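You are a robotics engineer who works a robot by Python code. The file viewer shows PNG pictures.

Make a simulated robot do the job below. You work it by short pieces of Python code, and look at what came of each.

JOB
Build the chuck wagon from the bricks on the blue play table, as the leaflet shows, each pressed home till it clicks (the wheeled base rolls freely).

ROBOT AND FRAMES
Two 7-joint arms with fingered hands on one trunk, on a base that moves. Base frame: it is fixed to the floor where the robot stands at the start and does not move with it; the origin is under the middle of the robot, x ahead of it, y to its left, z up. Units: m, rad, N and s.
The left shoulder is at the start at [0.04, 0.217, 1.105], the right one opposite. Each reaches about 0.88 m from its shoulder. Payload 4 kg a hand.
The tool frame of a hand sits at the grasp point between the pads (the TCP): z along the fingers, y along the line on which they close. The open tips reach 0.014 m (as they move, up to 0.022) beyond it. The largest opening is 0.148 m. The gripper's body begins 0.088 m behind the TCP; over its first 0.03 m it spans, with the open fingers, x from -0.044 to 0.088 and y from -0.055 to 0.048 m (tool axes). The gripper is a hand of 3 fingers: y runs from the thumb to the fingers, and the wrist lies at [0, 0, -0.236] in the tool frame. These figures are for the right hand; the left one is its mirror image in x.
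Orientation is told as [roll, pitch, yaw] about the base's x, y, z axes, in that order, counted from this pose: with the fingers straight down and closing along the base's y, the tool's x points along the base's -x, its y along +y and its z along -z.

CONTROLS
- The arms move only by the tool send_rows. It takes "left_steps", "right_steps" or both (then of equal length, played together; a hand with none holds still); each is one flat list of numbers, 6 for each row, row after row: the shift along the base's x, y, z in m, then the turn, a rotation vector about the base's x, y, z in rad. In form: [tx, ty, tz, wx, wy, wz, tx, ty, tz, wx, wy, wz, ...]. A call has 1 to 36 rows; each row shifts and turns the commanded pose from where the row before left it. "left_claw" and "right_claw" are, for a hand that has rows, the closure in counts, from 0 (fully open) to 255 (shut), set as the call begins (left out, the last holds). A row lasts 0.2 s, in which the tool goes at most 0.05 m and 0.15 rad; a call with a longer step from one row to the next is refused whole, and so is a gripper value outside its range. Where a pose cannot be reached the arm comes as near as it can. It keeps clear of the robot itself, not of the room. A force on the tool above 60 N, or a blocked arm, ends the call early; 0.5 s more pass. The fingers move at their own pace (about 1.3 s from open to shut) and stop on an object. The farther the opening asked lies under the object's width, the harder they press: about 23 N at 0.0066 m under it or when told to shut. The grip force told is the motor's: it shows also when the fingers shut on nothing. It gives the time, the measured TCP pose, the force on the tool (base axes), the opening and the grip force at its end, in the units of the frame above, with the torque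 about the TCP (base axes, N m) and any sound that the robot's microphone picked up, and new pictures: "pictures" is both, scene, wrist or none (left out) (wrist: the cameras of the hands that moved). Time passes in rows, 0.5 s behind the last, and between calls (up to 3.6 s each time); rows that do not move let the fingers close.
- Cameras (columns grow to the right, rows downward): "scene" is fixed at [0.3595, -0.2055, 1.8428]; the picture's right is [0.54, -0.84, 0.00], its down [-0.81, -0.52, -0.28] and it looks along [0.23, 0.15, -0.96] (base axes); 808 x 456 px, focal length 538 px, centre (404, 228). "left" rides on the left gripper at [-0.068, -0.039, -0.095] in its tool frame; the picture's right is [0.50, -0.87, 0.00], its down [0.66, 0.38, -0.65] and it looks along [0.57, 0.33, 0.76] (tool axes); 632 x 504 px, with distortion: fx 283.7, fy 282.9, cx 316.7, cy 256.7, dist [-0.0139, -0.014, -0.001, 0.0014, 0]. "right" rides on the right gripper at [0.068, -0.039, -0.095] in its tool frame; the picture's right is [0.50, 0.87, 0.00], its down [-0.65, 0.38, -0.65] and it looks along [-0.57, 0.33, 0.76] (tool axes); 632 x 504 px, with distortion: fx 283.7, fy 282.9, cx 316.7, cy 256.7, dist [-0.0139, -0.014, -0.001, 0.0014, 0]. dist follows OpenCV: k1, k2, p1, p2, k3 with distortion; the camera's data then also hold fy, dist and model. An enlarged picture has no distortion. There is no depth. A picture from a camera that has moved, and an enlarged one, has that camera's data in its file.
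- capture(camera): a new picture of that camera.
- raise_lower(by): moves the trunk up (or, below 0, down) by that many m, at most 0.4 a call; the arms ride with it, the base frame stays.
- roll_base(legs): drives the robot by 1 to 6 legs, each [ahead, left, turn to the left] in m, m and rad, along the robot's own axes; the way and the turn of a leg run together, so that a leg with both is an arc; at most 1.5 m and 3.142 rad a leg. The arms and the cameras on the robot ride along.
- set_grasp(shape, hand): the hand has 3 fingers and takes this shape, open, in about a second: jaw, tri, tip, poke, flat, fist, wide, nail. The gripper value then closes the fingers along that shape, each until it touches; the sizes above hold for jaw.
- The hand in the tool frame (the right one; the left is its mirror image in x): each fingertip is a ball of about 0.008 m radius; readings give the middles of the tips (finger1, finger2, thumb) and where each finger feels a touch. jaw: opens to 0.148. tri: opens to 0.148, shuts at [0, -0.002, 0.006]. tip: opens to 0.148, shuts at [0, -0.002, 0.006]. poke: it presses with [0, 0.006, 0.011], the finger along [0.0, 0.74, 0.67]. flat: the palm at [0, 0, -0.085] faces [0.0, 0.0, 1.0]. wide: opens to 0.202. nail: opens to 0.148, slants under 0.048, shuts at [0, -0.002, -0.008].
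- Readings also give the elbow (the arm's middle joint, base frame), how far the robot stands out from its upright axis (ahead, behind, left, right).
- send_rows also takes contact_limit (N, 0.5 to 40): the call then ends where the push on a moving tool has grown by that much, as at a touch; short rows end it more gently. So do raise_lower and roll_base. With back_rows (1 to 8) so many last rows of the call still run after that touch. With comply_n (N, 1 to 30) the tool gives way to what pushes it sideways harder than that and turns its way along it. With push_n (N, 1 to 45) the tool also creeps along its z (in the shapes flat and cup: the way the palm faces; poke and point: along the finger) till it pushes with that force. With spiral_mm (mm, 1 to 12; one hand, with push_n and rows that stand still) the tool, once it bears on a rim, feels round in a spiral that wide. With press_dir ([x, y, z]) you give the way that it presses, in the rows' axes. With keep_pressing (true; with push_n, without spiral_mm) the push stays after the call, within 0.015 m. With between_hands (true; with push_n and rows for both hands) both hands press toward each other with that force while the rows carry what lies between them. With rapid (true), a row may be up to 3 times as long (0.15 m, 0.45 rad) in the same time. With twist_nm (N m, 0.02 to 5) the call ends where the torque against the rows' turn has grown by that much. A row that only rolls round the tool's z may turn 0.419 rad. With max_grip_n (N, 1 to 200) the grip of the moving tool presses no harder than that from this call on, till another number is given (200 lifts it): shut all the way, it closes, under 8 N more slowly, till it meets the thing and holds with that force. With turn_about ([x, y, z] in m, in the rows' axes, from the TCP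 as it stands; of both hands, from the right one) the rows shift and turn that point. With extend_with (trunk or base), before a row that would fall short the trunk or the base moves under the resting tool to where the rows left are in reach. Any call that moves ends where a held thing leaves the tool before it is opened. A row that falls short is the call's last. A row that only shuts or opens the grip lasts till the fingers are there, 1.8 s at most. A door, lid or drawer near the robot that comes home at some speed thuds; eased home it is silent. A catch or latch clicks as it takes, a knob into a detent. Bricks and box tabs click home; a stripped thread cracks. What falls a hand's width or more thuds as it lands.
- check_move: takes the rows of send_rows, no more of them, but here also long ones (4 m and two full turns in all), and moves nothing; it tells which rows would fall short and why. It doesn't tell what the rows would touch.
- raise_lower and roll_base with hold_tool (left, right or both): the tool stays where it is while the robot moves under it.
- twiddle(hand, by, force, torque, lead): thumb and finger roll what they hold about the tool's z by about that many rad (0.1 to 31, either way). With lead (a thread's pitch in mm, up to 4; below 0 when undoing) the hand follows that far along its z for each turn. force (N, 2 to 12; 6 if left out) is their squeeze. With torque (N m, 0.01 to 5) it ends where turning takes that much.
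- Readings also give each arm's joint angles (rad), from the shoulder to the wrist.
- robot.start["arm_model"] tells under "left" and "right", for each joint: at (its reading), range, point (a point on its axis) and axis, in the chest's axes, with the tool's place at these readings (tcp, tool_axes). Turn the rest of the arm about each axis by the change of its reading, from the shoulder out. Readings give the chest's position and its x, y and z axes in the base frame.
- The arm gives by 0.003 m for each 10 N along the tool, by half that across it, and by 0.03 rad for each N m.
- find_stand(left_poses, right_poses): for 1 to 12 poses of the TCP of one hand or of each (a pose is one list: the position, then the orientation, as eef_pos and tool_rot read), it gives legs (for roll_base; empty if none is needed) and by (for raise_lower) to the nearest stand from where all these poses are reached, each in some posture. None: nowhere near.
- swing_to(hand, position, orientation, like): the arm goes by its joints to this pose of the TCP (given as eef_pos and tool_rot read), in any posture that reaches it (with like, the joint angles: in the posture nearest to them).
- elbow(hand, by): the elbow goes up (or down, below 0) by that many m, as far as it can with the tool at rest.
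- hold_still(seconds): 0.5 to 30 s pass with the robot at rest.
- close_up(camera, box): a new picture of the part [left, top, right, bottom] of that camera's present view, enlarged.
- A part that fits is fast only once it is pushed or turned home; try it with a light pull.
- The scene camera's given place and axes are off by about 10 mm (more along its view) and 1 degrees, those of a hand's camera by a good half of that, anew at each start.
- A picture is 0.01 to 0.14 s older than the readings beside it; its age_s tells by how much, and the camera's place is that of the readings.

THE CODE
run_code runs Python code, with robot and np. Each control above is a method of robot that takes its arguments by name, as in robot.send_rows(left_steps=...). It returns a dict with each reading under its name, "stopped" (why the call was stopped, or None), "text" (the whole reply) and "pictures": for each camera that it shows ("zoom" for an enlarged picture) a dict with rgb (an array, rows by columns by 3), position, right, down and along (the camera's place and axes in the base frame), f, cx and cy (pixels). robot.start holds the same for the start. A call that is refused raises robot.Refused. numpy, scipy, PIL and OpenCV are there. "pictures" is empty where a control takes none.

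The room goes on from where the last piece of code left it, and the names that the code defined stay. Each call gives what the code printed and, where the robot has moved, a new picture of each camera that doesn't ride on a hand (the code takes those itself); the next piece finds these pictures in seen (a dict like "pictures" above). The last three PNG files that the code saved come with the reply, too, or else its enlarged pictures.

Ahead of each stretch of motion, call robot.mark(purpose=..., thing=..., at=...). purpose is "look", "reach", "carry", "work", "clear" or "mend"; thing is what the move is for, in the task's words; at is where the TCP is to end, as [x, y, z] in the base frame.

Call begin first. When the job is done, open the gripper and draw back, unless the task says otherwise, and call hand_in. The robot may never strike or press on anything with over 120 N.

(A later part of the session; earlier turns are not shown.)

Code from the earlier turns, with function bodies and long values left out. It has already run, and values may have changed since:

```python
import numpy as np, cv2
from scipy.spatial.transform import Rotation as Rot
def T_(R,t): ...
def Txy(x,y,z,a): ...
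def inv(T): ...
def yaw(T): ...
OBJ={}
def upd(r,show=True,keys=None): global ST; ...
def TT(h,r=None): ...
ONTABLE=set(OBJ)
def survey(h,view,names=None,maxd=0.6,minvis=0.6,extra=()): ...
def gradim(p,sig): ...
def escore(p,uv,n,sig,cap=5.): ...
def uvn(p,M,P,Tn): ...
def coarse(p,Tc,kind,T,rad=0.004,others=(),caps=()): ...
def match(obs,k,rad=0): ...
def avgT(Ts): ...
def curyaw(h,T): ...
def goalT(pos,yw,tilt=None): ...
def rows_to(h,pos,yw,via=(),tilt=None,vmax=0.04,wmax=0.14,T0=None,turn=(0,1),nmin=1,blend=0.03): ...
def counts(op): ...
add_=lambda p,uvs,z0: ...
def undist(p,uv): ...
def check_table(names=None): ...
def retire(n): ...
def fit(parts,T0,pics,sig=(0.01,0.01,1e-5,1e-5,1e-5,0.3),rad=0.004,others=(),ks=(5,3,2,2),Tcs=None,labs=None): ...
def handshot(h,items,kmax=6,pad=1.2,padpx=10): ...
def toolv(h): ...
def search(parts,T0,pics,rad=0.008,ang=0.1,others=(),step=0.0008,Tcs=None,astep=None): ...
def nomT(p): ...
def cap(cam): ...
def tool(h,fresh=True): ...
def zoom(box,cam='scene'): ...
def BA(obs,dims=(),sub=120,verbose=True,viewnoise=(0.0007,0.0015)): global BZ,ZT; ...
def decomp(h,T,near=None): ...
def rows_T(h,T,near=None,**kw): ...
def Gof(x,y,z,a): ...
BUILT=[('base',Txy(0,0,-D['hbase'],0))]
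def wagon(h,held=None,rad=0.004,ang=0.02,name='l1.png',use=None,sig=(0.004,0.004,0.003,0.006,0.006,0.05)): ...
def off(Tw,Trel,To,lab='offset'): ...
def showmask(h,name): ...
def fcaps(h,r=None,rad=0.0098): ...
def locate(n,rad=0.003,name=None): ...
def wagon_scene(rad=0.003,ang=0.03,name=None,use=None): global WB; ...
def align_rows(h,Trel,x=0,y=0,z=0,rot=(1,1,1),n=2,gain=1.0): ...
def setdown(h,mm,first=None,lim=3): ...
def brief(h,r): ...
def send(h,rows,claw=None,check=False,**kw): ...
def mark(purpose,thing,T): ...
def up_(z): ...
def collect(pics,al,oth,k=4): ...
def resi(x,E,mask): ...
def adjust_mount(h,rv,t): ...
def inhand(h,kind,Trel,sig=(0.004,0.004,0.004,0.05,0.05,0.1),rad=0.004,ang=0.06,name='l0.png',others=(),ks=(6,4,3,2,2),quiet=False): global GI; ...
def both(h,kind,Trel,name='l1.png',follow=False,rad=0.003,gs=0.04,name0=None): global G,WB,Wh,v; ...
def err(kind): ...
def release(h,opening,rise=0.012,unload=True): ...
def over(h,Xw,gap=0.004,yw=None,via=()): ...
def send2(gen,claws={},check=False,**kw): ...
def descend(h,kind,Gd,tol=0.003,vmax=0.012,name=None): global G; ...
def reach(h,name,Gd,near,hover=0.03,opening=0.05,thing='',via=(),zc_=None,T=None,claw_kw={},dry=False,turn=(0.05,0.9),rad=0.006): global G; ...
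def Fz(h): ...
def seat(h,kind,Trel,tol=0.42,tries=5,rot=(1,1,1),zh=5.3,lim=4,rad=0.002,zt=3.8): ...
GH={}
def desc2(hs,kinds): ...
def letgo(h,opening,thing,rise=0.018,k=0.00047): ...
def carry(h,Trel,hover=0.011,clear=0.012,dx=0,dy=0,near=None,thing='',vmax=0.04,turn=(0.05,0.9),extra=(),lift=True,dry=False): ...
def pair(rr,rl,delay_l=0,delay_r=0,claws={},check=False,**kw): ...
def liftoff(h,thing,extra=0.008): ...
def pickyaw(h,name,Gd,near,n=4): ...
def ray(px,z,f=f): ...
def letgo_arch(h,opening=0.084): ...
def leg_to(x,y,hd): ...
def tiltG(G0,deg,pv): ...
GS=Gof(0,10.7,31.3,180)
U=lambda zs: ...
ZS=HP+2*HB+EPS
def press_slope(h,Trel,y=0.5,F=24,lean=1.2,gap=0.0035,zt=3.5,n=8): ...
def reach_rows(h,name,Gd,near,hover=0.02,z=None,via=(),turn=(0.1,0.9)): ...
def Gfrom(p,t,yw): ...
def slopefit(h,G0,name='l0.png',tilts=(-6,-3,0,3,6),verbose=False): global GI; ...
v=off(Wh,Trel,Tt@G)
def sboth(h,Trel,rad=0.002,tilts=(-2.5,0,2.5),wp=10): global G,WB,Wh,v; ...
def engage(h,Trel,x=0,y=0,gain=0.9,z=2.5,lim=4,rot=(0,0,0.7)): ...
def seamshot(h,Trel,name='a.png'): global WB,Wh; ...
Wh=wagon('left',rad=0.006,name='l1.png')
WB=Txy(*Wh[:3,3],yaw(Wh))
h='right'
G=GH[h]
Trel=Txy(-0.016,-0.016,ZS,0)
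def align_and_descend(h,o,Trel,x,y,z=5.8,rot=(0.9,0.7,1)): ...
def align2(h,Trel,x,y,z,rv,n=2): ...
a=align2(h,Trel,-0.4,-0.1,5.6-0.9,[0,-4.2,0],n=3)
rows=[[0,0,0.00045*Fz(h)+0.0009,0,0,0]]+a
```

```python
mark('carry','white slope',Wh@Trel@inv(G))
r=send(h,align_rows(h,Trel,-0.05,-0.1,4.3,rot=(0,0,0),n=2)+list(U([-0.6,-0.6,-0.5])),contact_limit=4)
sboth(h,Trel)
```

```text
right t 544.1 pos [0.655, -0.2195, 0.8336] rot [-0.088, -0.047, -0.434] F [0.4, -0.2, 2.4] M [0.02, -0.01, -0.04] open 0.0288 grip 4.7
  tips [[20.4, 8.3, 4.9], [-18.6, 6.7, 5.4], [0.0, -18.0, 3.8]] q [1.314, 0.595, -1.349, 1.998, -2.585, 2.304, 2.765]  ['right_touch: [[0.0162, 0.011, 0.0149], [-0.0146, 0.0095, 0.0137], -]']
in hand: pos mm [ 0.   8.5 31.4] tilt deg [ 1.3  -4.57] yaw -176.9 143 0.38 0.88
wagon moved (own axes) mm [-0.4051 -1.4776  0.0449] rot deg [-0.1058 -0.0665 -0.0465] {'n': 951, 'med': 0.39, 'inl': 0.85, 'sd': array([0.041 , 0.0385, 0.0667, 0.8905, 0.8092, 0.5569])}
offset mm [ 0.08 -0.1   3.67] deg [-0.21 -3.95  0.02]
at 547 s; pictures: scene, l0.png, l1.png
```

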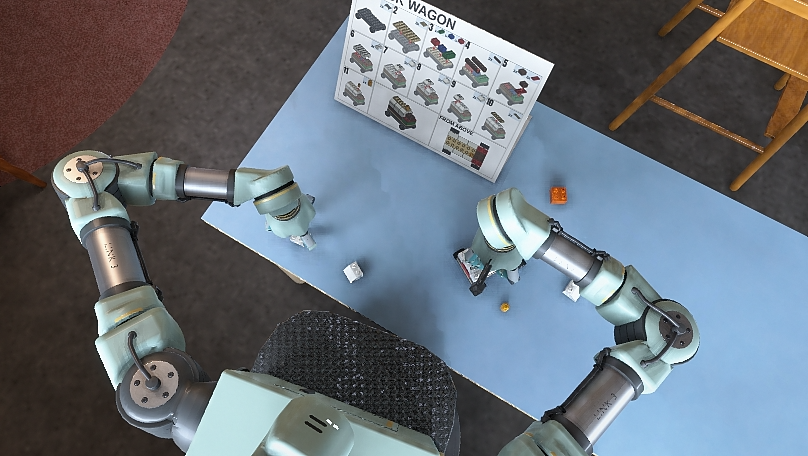

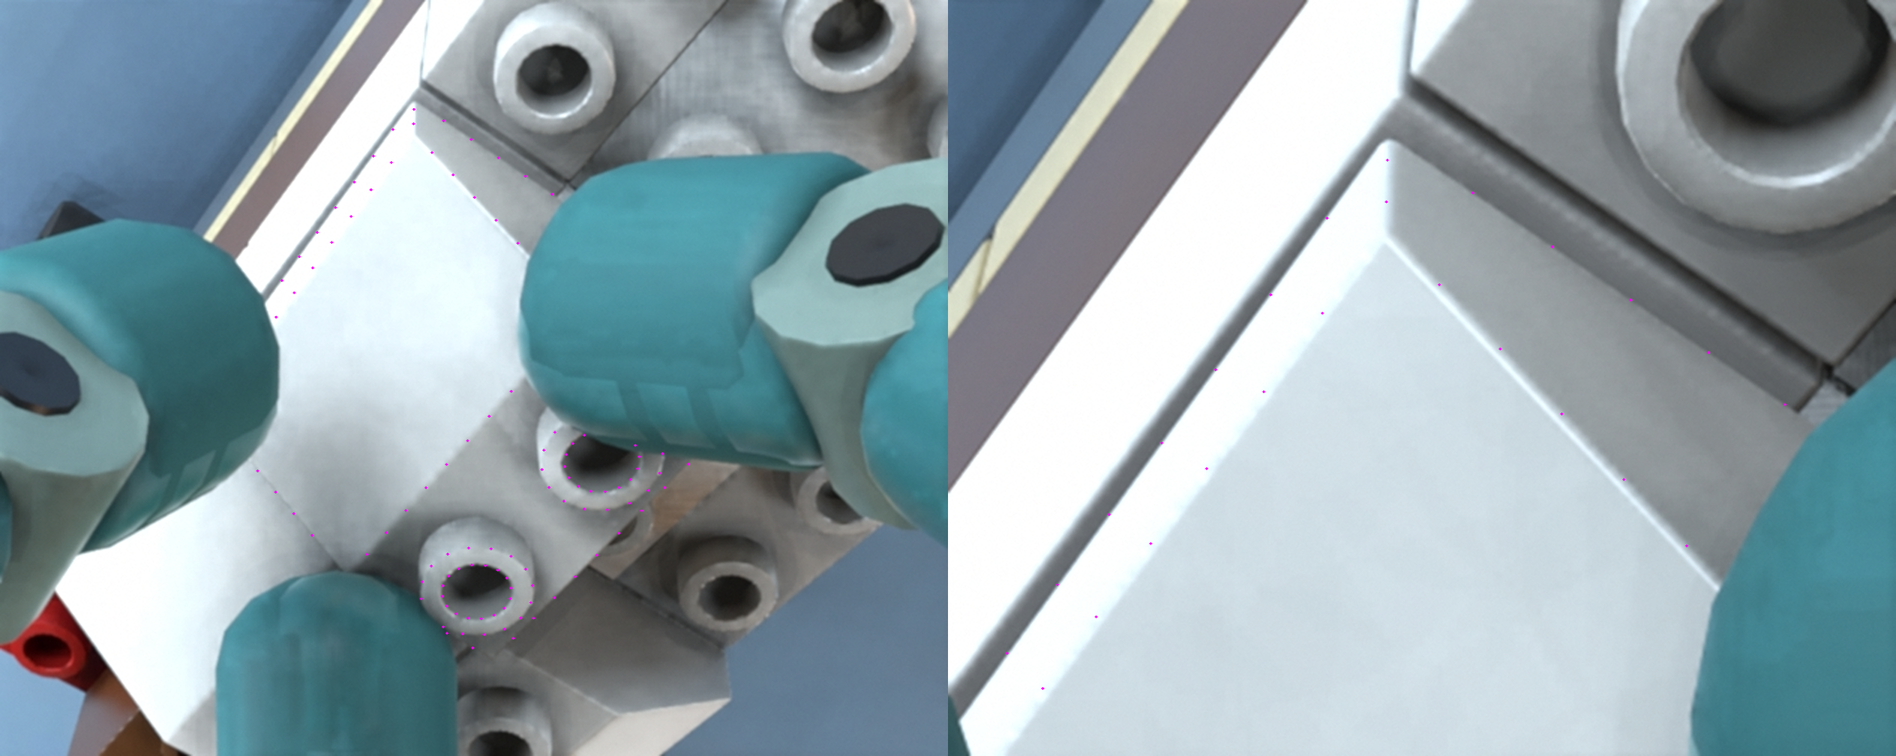

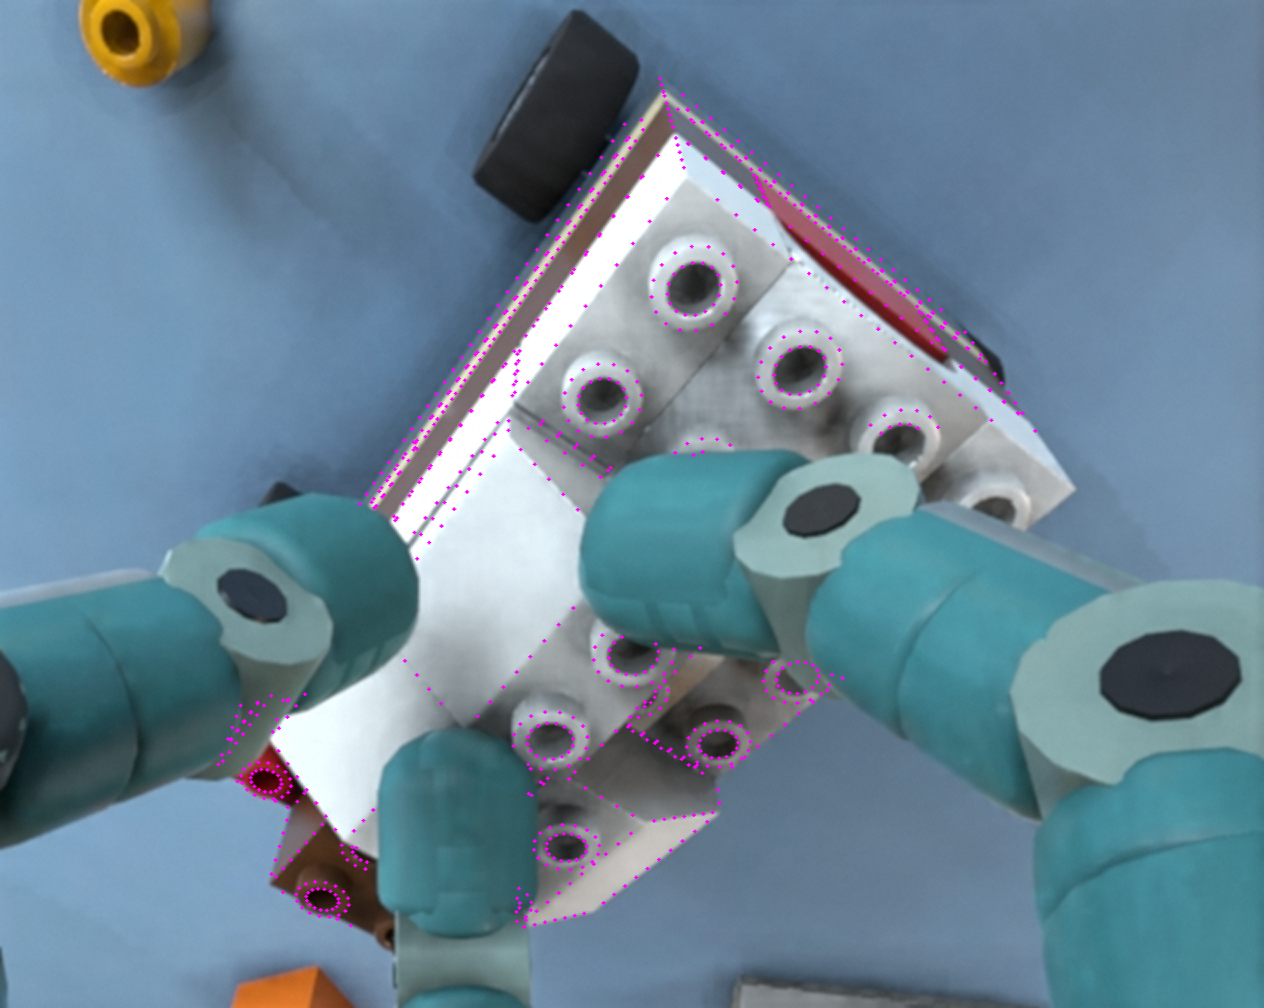

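```python
Tp=toolv(h)@G
GS2=Gof(0,11.8,31.3,180)
Tl=toolv('left');dl=(Tl@GH['left']@inv(GS2))[:3,3]-Tl[:3,3];dl[2]=0
mark('clear','white slope',toolv(h)[:3,3]+up_(0.011))
r=pair(U([0,0.7,3.8,6.5]),np.array([np.r_[dl/2,0,0,0]]*2),claws={'right':counts(0.033)})
GH['left']=inhand('left','slope',inv(toolv('left'))@Tl@GH['left'],rad=0.002,name=None)
G=inv(toolv(h))@Wh@Trel@Txy(0,0,0.0033,0)
def freeboth(h,Trel,rad=0.006,z=3.3):
    global G,Wh,WB,v
    Wh=wagon(h,('slope',inv(toolv(h))@WB@Trel@Txy(0,0,z/1000,0)),rad=rad,name='l1.png',sig=(0.004,0.004,0.003,0.004,0.004,0.05));WB=Txy(*Wh[:3,3],yaw(Wh))
    G=slopefit(h,inv(toolv(h))@Wh@Trel@Txy(0,0,z/1000,0),tilts=(-2.5,0,2.5),wp=3)
    v=off(Wh,Trel,toolv(h)@G)
freeboth(h,Trel)
```

```text
rows 4 2 least distance 0.414
right t 549.2 pos [0.6565, -0.2189, 0.8426] rot [-0.088, -0.047, -0.434] F [-0.2, -0.4, 0.5] M [0.03, 0.01, 0.02] open 0.0336 grip 0.1
  tips [[22.0, 12.8, 5.4], [-22.3, 13.0, 5.6], [0.5, -24.4, 5.9]] q [1.335, 0.595, -1.346, 2.002, -2.571, 2.32, 2.759]  []
left t 549.2 pos [0.5134, 0.1606, 0.7506] rot [-0.001, 0.006, 1.725] F [0.7, -0.7, -0.9] M [-0.03, 0.02, 0.03] open 0.0408 grip 0.1
  tips [[-25.3, 14.0, 5.9], [24.4, 13.7, 5.9], [-0.3, -27.6, 5.9]] q [1.342, 0.946, -1.707, 2.168, -2.365, 1.651, 0.682]  []
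in hand: pos mm [ 0.4 11.3 31. ] tilt deg [ 0.2  -0.02] yaw -179.97 160 0.24 0.92
wagon moved (own axes) mm [ 2.7377  0.9728 -0.6676] rot deg [-0.105  -0.0311  0.0325] {'n': 1064, 'med': 0.43, 'inl': 0.86, 'sd': array([0.0458, 0.0412, 0.0741, 0.9405, 0.8651, 0.5688])}
in hand: pos mm [-1.9  9.  42.4] tilt deg [-4.65 -3.56] yaw -177.44 116 0.44 0.69
offset mm [-0.33 -0.6   3.02] deg [-1.56  1.9   0.11]
at 549 s; pictures: scene, l1.png, l0.png
```

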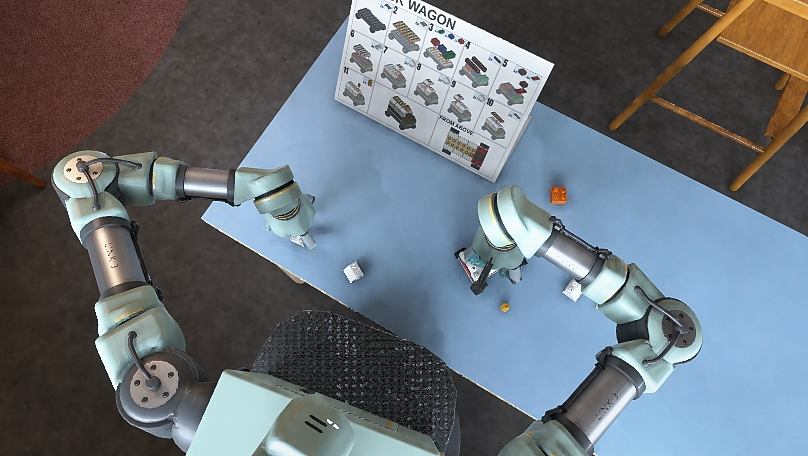

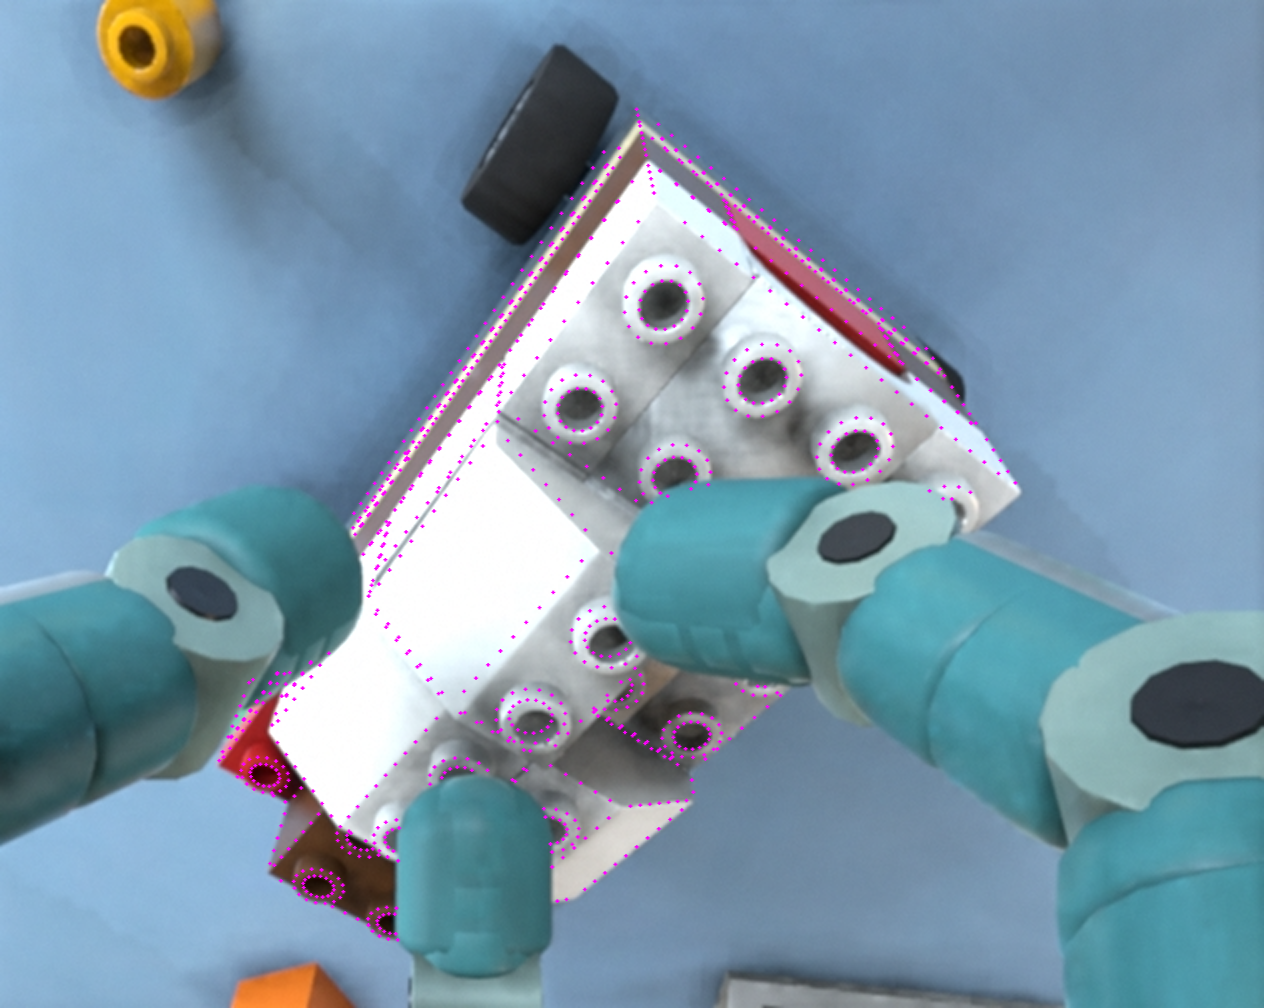

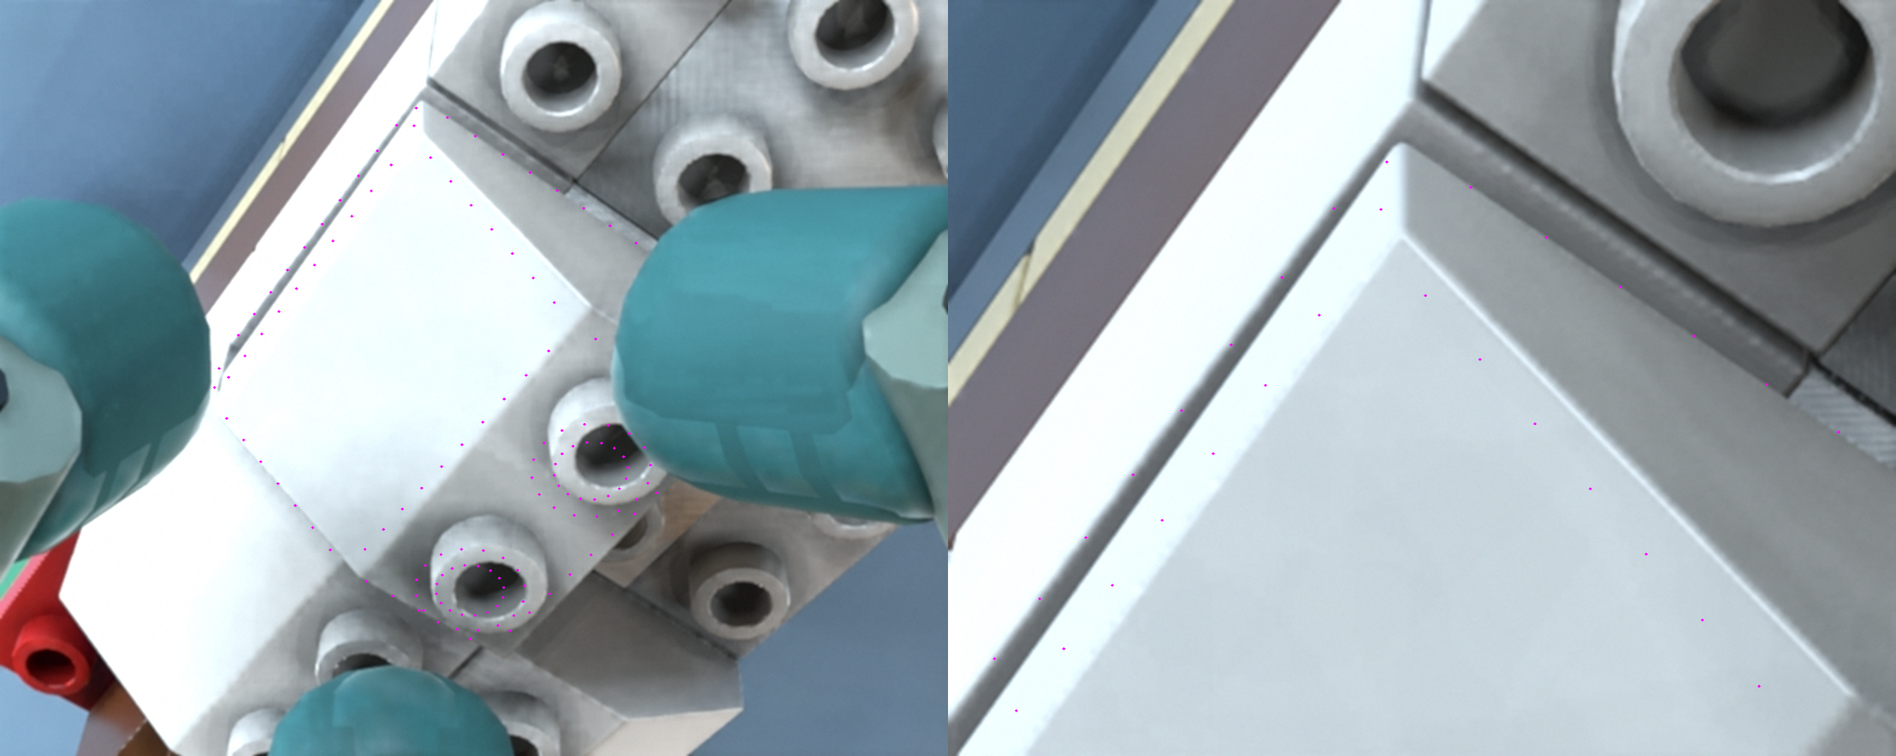

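```python
def relT(x,y,z,rv): return T_(Rot.from_rotvec(np.radians(rv)).as_matrix(),np.array([x,y,z])/1000)
G=slopefit(h,inv(toolv(h))@Wh@Trel@relT(0,0,3.7,[0,-4,0]),tilts=(-2.5,0,2.5),wp=3,verbose=True)
v=off(Wh,Trel,toolv(h)@G)
```

```text
-2.5 [-1.96  8.63 40.98] [ 1.55 -1.81] -176.8 158 0.49 0.74
0 [-2.27  9.44 41.64] [ 1.57 -3.24] -176.94 165 0.42 0.87
2.5 [-2.27  9.45 41.67] [ 1.5  -3.23] -176.97 165 0.41 0.87
in hand: pos mm [-2.3  9.4 41.6] tilt deg [ 1.57 -3.24] yaw -176.94 165 0.42 0.87
offset mm [ 0.   -0.07  3.8 ] deg [-1.57 -4.33  0.06]
at 549 s; pictures: l0.png
```

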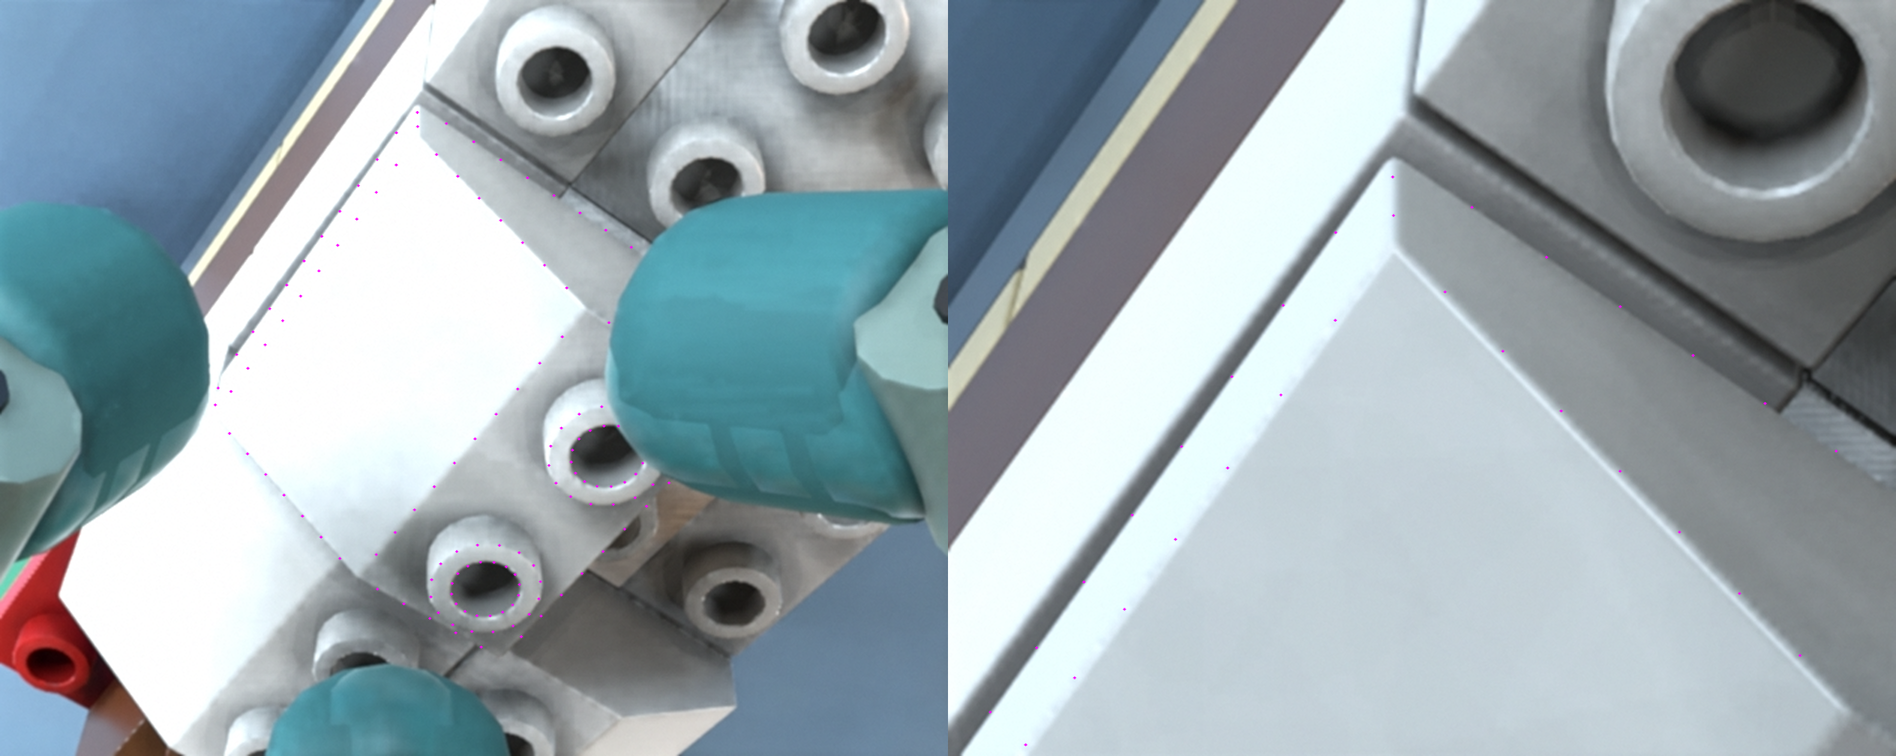

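```python
r=press_slope(h,Trel,y=2.8,F=30,lean=1.5,zt=4.2)
seamshot(h,Trel)
```

```text
right t 551.0 pos [0.6634, -0.2122, 0.8419] rot [-0.002, -0.001, -0.436] F [0.0, -0.3, -0.2] M [-0.04, 0.0, 0.01] open 0.0 grip 15.1
  tips [[6.5, 3.9, 5.7], [-6.0, 4.0, 5.6], [-0.1, -4.7, 6.1]] q [1.278, 0.63, -1.258, 1.997, -2.541, 2.244, 2.747]  []
right t 552.8 pos [0.665, -0.2111, 0.8342] rot [0.01, -0.008, -0.435] F [-0.3, -0.9, 30.6] M [0.04, -0.03, -0.01] open 0.0 grip 14.6
  tips [[5.6, 3.2, 6.0], [-4.4, 2.6, 4.5], [-0.1, -6.7, 5.6]] q [1.251, 0.634, -1.258, 1.993, -2.559, 2.217, 2.751]  ['right_touch: [-, [-0.001, 0.0013, 0.0088], -]', 'heard: click']
wagon moved (own axes) mm [-3.1065  0.7551  0.3946] rot deg [-0.1152  0.0692 -0.0619] {'n': 1086, 'med': 0.34, 'inl': 0.82, 'sd': array([0.0399, 0.0384, 0.0679, 0.9153, 0.787 , 0.5669])}
at 553 s; pictures: scene, l1.png, a.png
```

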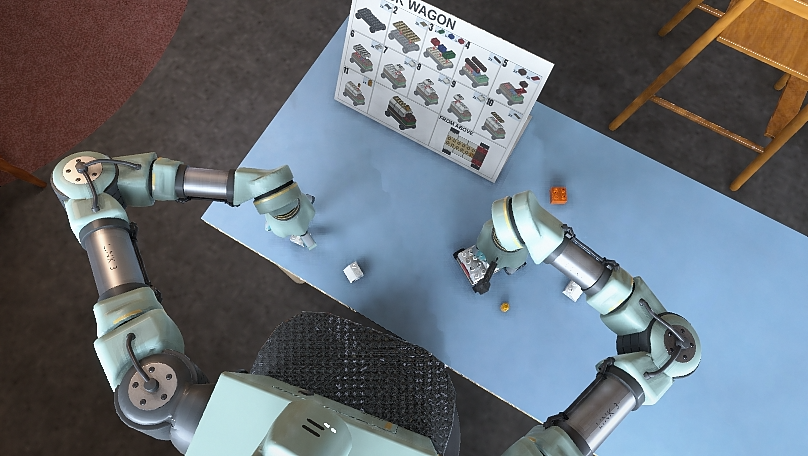

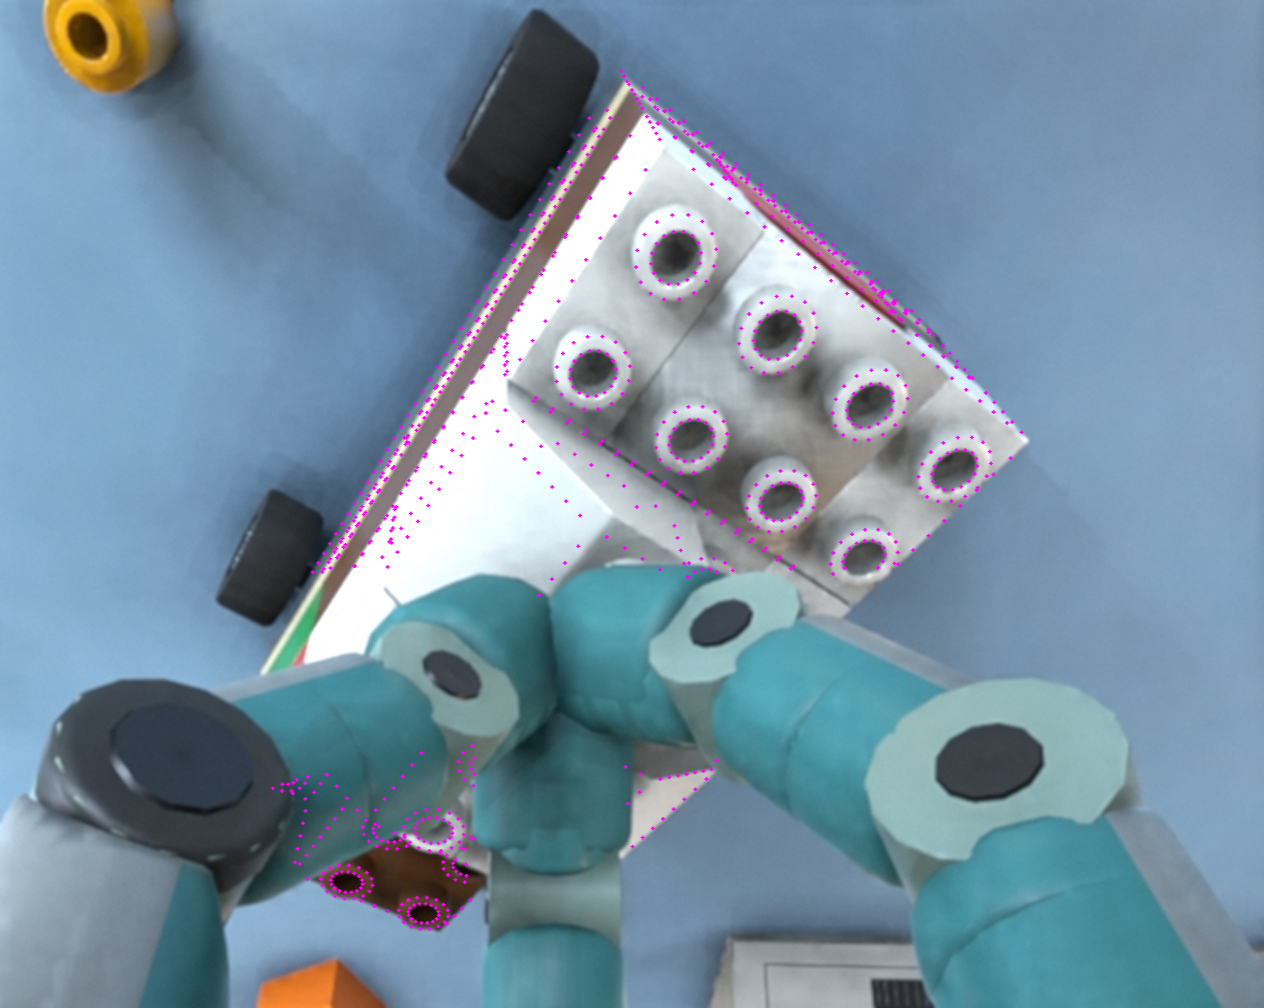

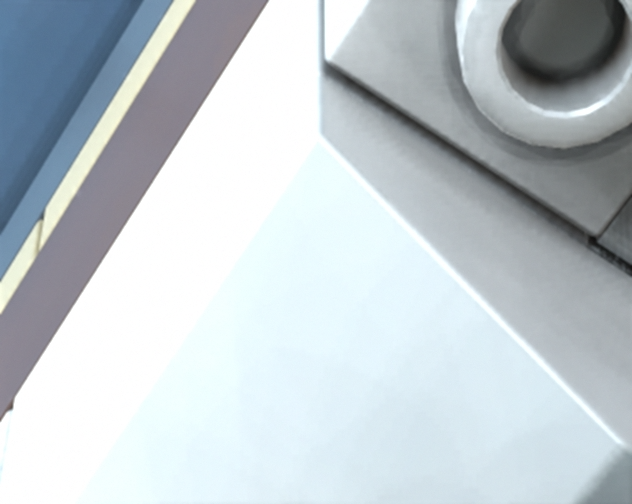

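```python
BUILT.append(('slope',Trel));ONTABLE.discard('s4')
d=0.00047*Fz('right')*1000
mark('clear','white slope',toolv('right')[:3,3]+up_(0.01))
r=pair(U([d*0.55,d*0.45+1,10]),np.zeros((4,6)),claws={'left':counts(0.016)},max_grip_n=5)
Wh=wagon('right',rad=0.006,name='l1.png');WB=Txy(*Wh[:3,3],yaw(Wh))
GH['left']=slopefit('left',GH['left']@Txy(0,-0.004,0,0),wp=2)
```

```text
rows 3 4 least distance 0.413
right t 554.1 pos [0.6625, -0.2141, 0.8448] rot [-0.001, 0.0, -0.436] F [0.1, -0.8, -1.1] M [-0.02, -0.03, 0.04] open 0.0 grip 5.0
  tips [[6.9, 3.6, 7.7], [-5.1, 4.4, 6.6], [0.4, -5.7, 7.1]] q [1.283, 0.635, -1.257, 2.004, -2.536, 2.25, 2.747]  []
left t 554.1 pos [0.5137, 0.1605, 0.751] rot [0.0, 0.005, 1.723] F [-0.4, -0.9, 0.1] M [-0.01, 0.02, 0.02] open 0.0249 grip 4.7
  tips [[-19.5, 8.1, 6.0], [20.2, 7.8, 5.9], [0.1, -14.3, 3.1]] q [1.344, 0.946, -1.705, 2.168, -2.363, 1.653, 0.681]  ['left_touch: [[-0.0152, 0.0088, 0.0141], [0.0162, 0.0105, 0.0147], -]']
wagon moved (own axes) mm [ 2.0758 -0.2432 -1.0347] rot deg [-0.0606  0.0895 -0.0434] {'n': 1124, 'med': 0.37, 'inl': 0.85, 'sd': array([0.0427, 0.0404, 0.0795, 0.9411, 0.8192, 0.5855])}
in hand: pos mm [ 0.9  6.7 31.4] tilt deg [0.13 0.04] yaw -178.59 146 0.27 0.86
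at 558 s; pictures: scene, l1.png, l0.png
```

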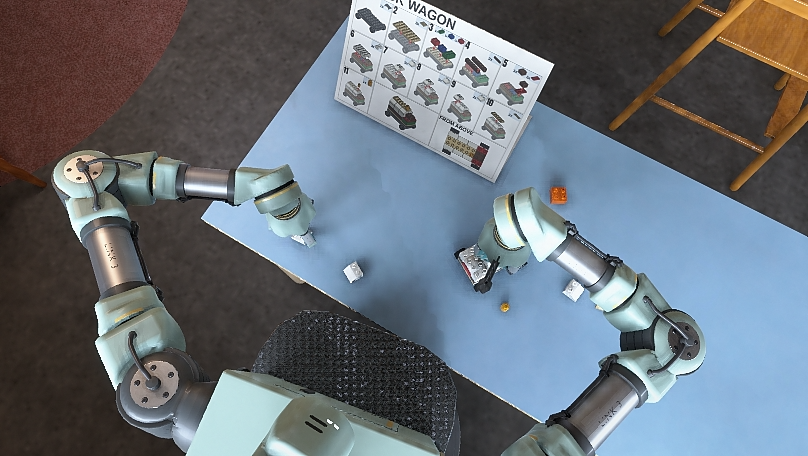

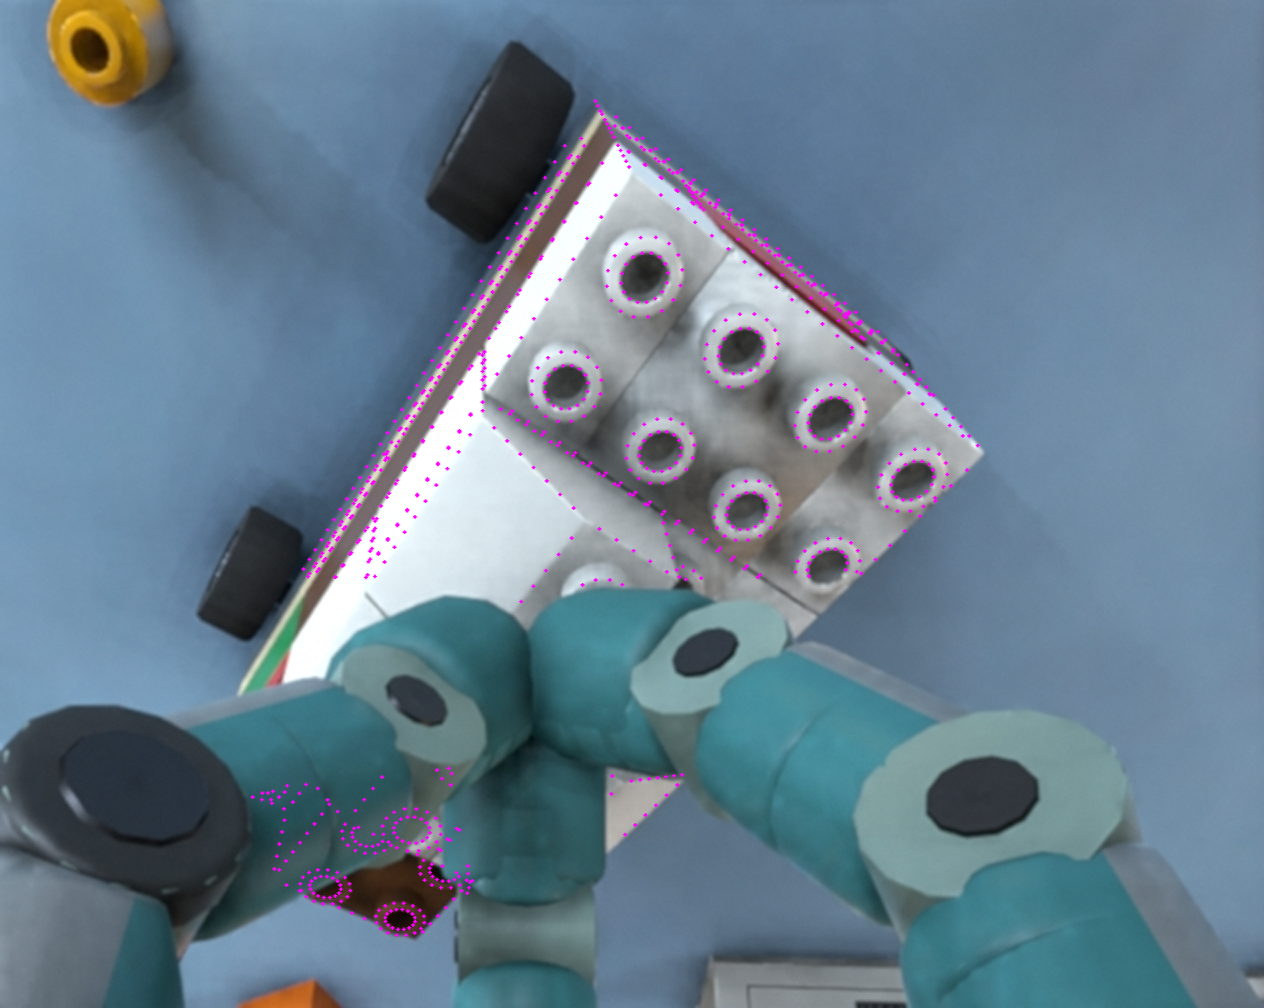

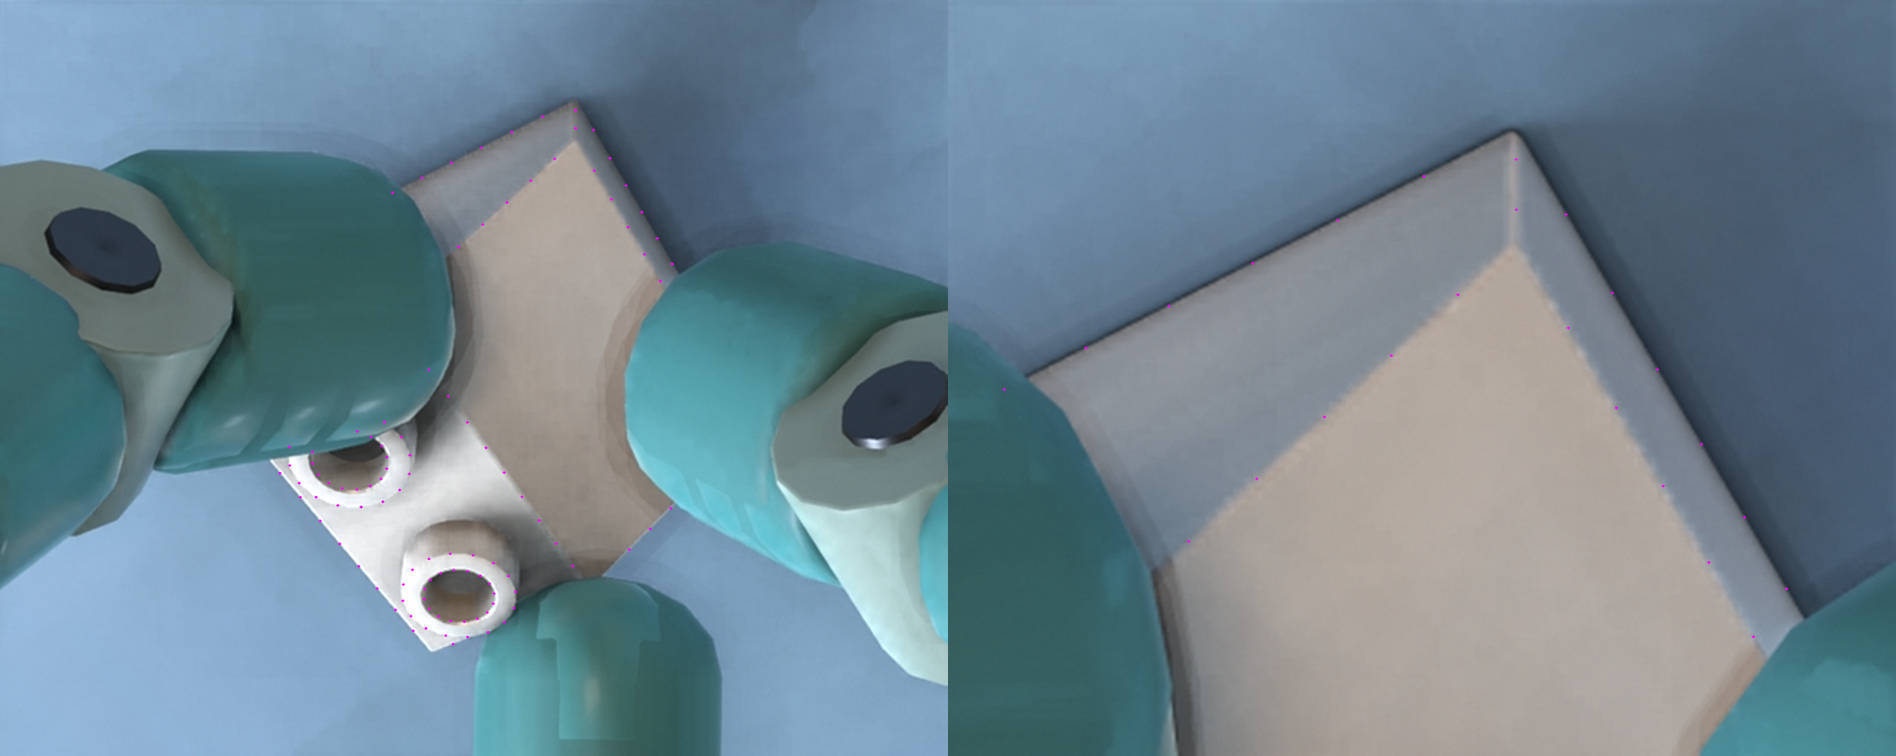

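```python
def pivot(G,a):
    pv=np.array([0,0.003,0.018]);Rm=Rot.from_rotvec([np.radians(a),0,0]).as_matrix();return G@T_(Rm,pv-Rm@pv)
rr,Tgr=reach_rows('right','s5',GS,-6)
h='left';G=pivot(GH[h],4.0);Trel=Txy(-0.016,0.016,ZS,np.pi)
rl=carry(h,Trel@relT(0,0,0,[0,4,0]),hover=0.013,dx=-0.004,dy=0.004,near=np.radians(152),dry=True,turn=(0.15,0.9))
pair(rr,rl,check=True)
mark('carry','white slope',WB@Trel@inv(G))
r=pair(rr,rl,claws={'right':counts(0.040)})
sboth(h,Trel,rad=0.005,tilts=(-5,-2.5,0,2.5))
GH['right']=inhand('right','slope',inv(toolv('right'))@OBJ['s5']['T'],rad=0.006,ang=0.08,name='a.png')
```

```text
right goal [ 0.7191 -0.3994  0.7701] -6.154074280974512 7
goal (array([ 0.6746, -0.1746,  0.8406]), np.float64(2.676713593702175), array([ 0.0271, -0.0961,  0.0025])) 15
rows 7 15 least distance 0.24
rows 7 15 least distance 0.24
right t 564.6 pos [0.7211, -0.4004, 0.7714] rot [0.0, -0.001, -0.109] F [0.1, 0.2, 0.7] M [-0.01, 0.01, -0.01] open 0.0391 grip 0.1
  tips [[24.0, 13.9, 6.0], [-24.1, 13.9, 6.3], [-0.4, -27.7, 6.0]] q [1.127, 1.045, -1.274, 1.847, -2.405, 1.868, 2.089]  []
left t 564.6 pos [0.6755, -0.1751, 0.841] rot [-0.069, 0.074, 2.674] F [-0.1, -0.1, -0.6] M [0.02, -0.03, 0.0] open 0.0249 grip 4.7
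  tips [[-19.5, 8.1, 6.0], [20.2, 7.8, 5.9], [0.1, -14.3, 3.1]] q [1.447, -0.077, -1.501, 1.48, -2.475, 2.009, 1.747]  ['left_touch: [[-0.0145, 0.0096, 0.0138], [0.0177, 0.0109, 0.0137], -]']
in hand: pos mm [ 0.8  8.5 31.9] tilt deg [ 0.64 -7.39] yaw -178.22 136 0.35 0.8
wagon moved (own axes) mm [-0.0743  0.5707  0.7203] rot deg [-0.0211  0.0055  0.117 ] {'n': 932, 'med': 0.24, 'inl': 0.92, 'sd': array([0.0376, 0.0409, 0.0688, 0.8098, 0.7372, 0.5587])}
offset mm [ 3.59 -3.31 12.04] deg [ 3.29  3.61 -0.68]
in hand: pos mm [ 0.1 11.7 51.2] tilt deg [ 0.05 -0.08] yaw 179.88 138 0.24 0.79
at 570 s; pictures: scene, l0.png, l1.png, a.png
```

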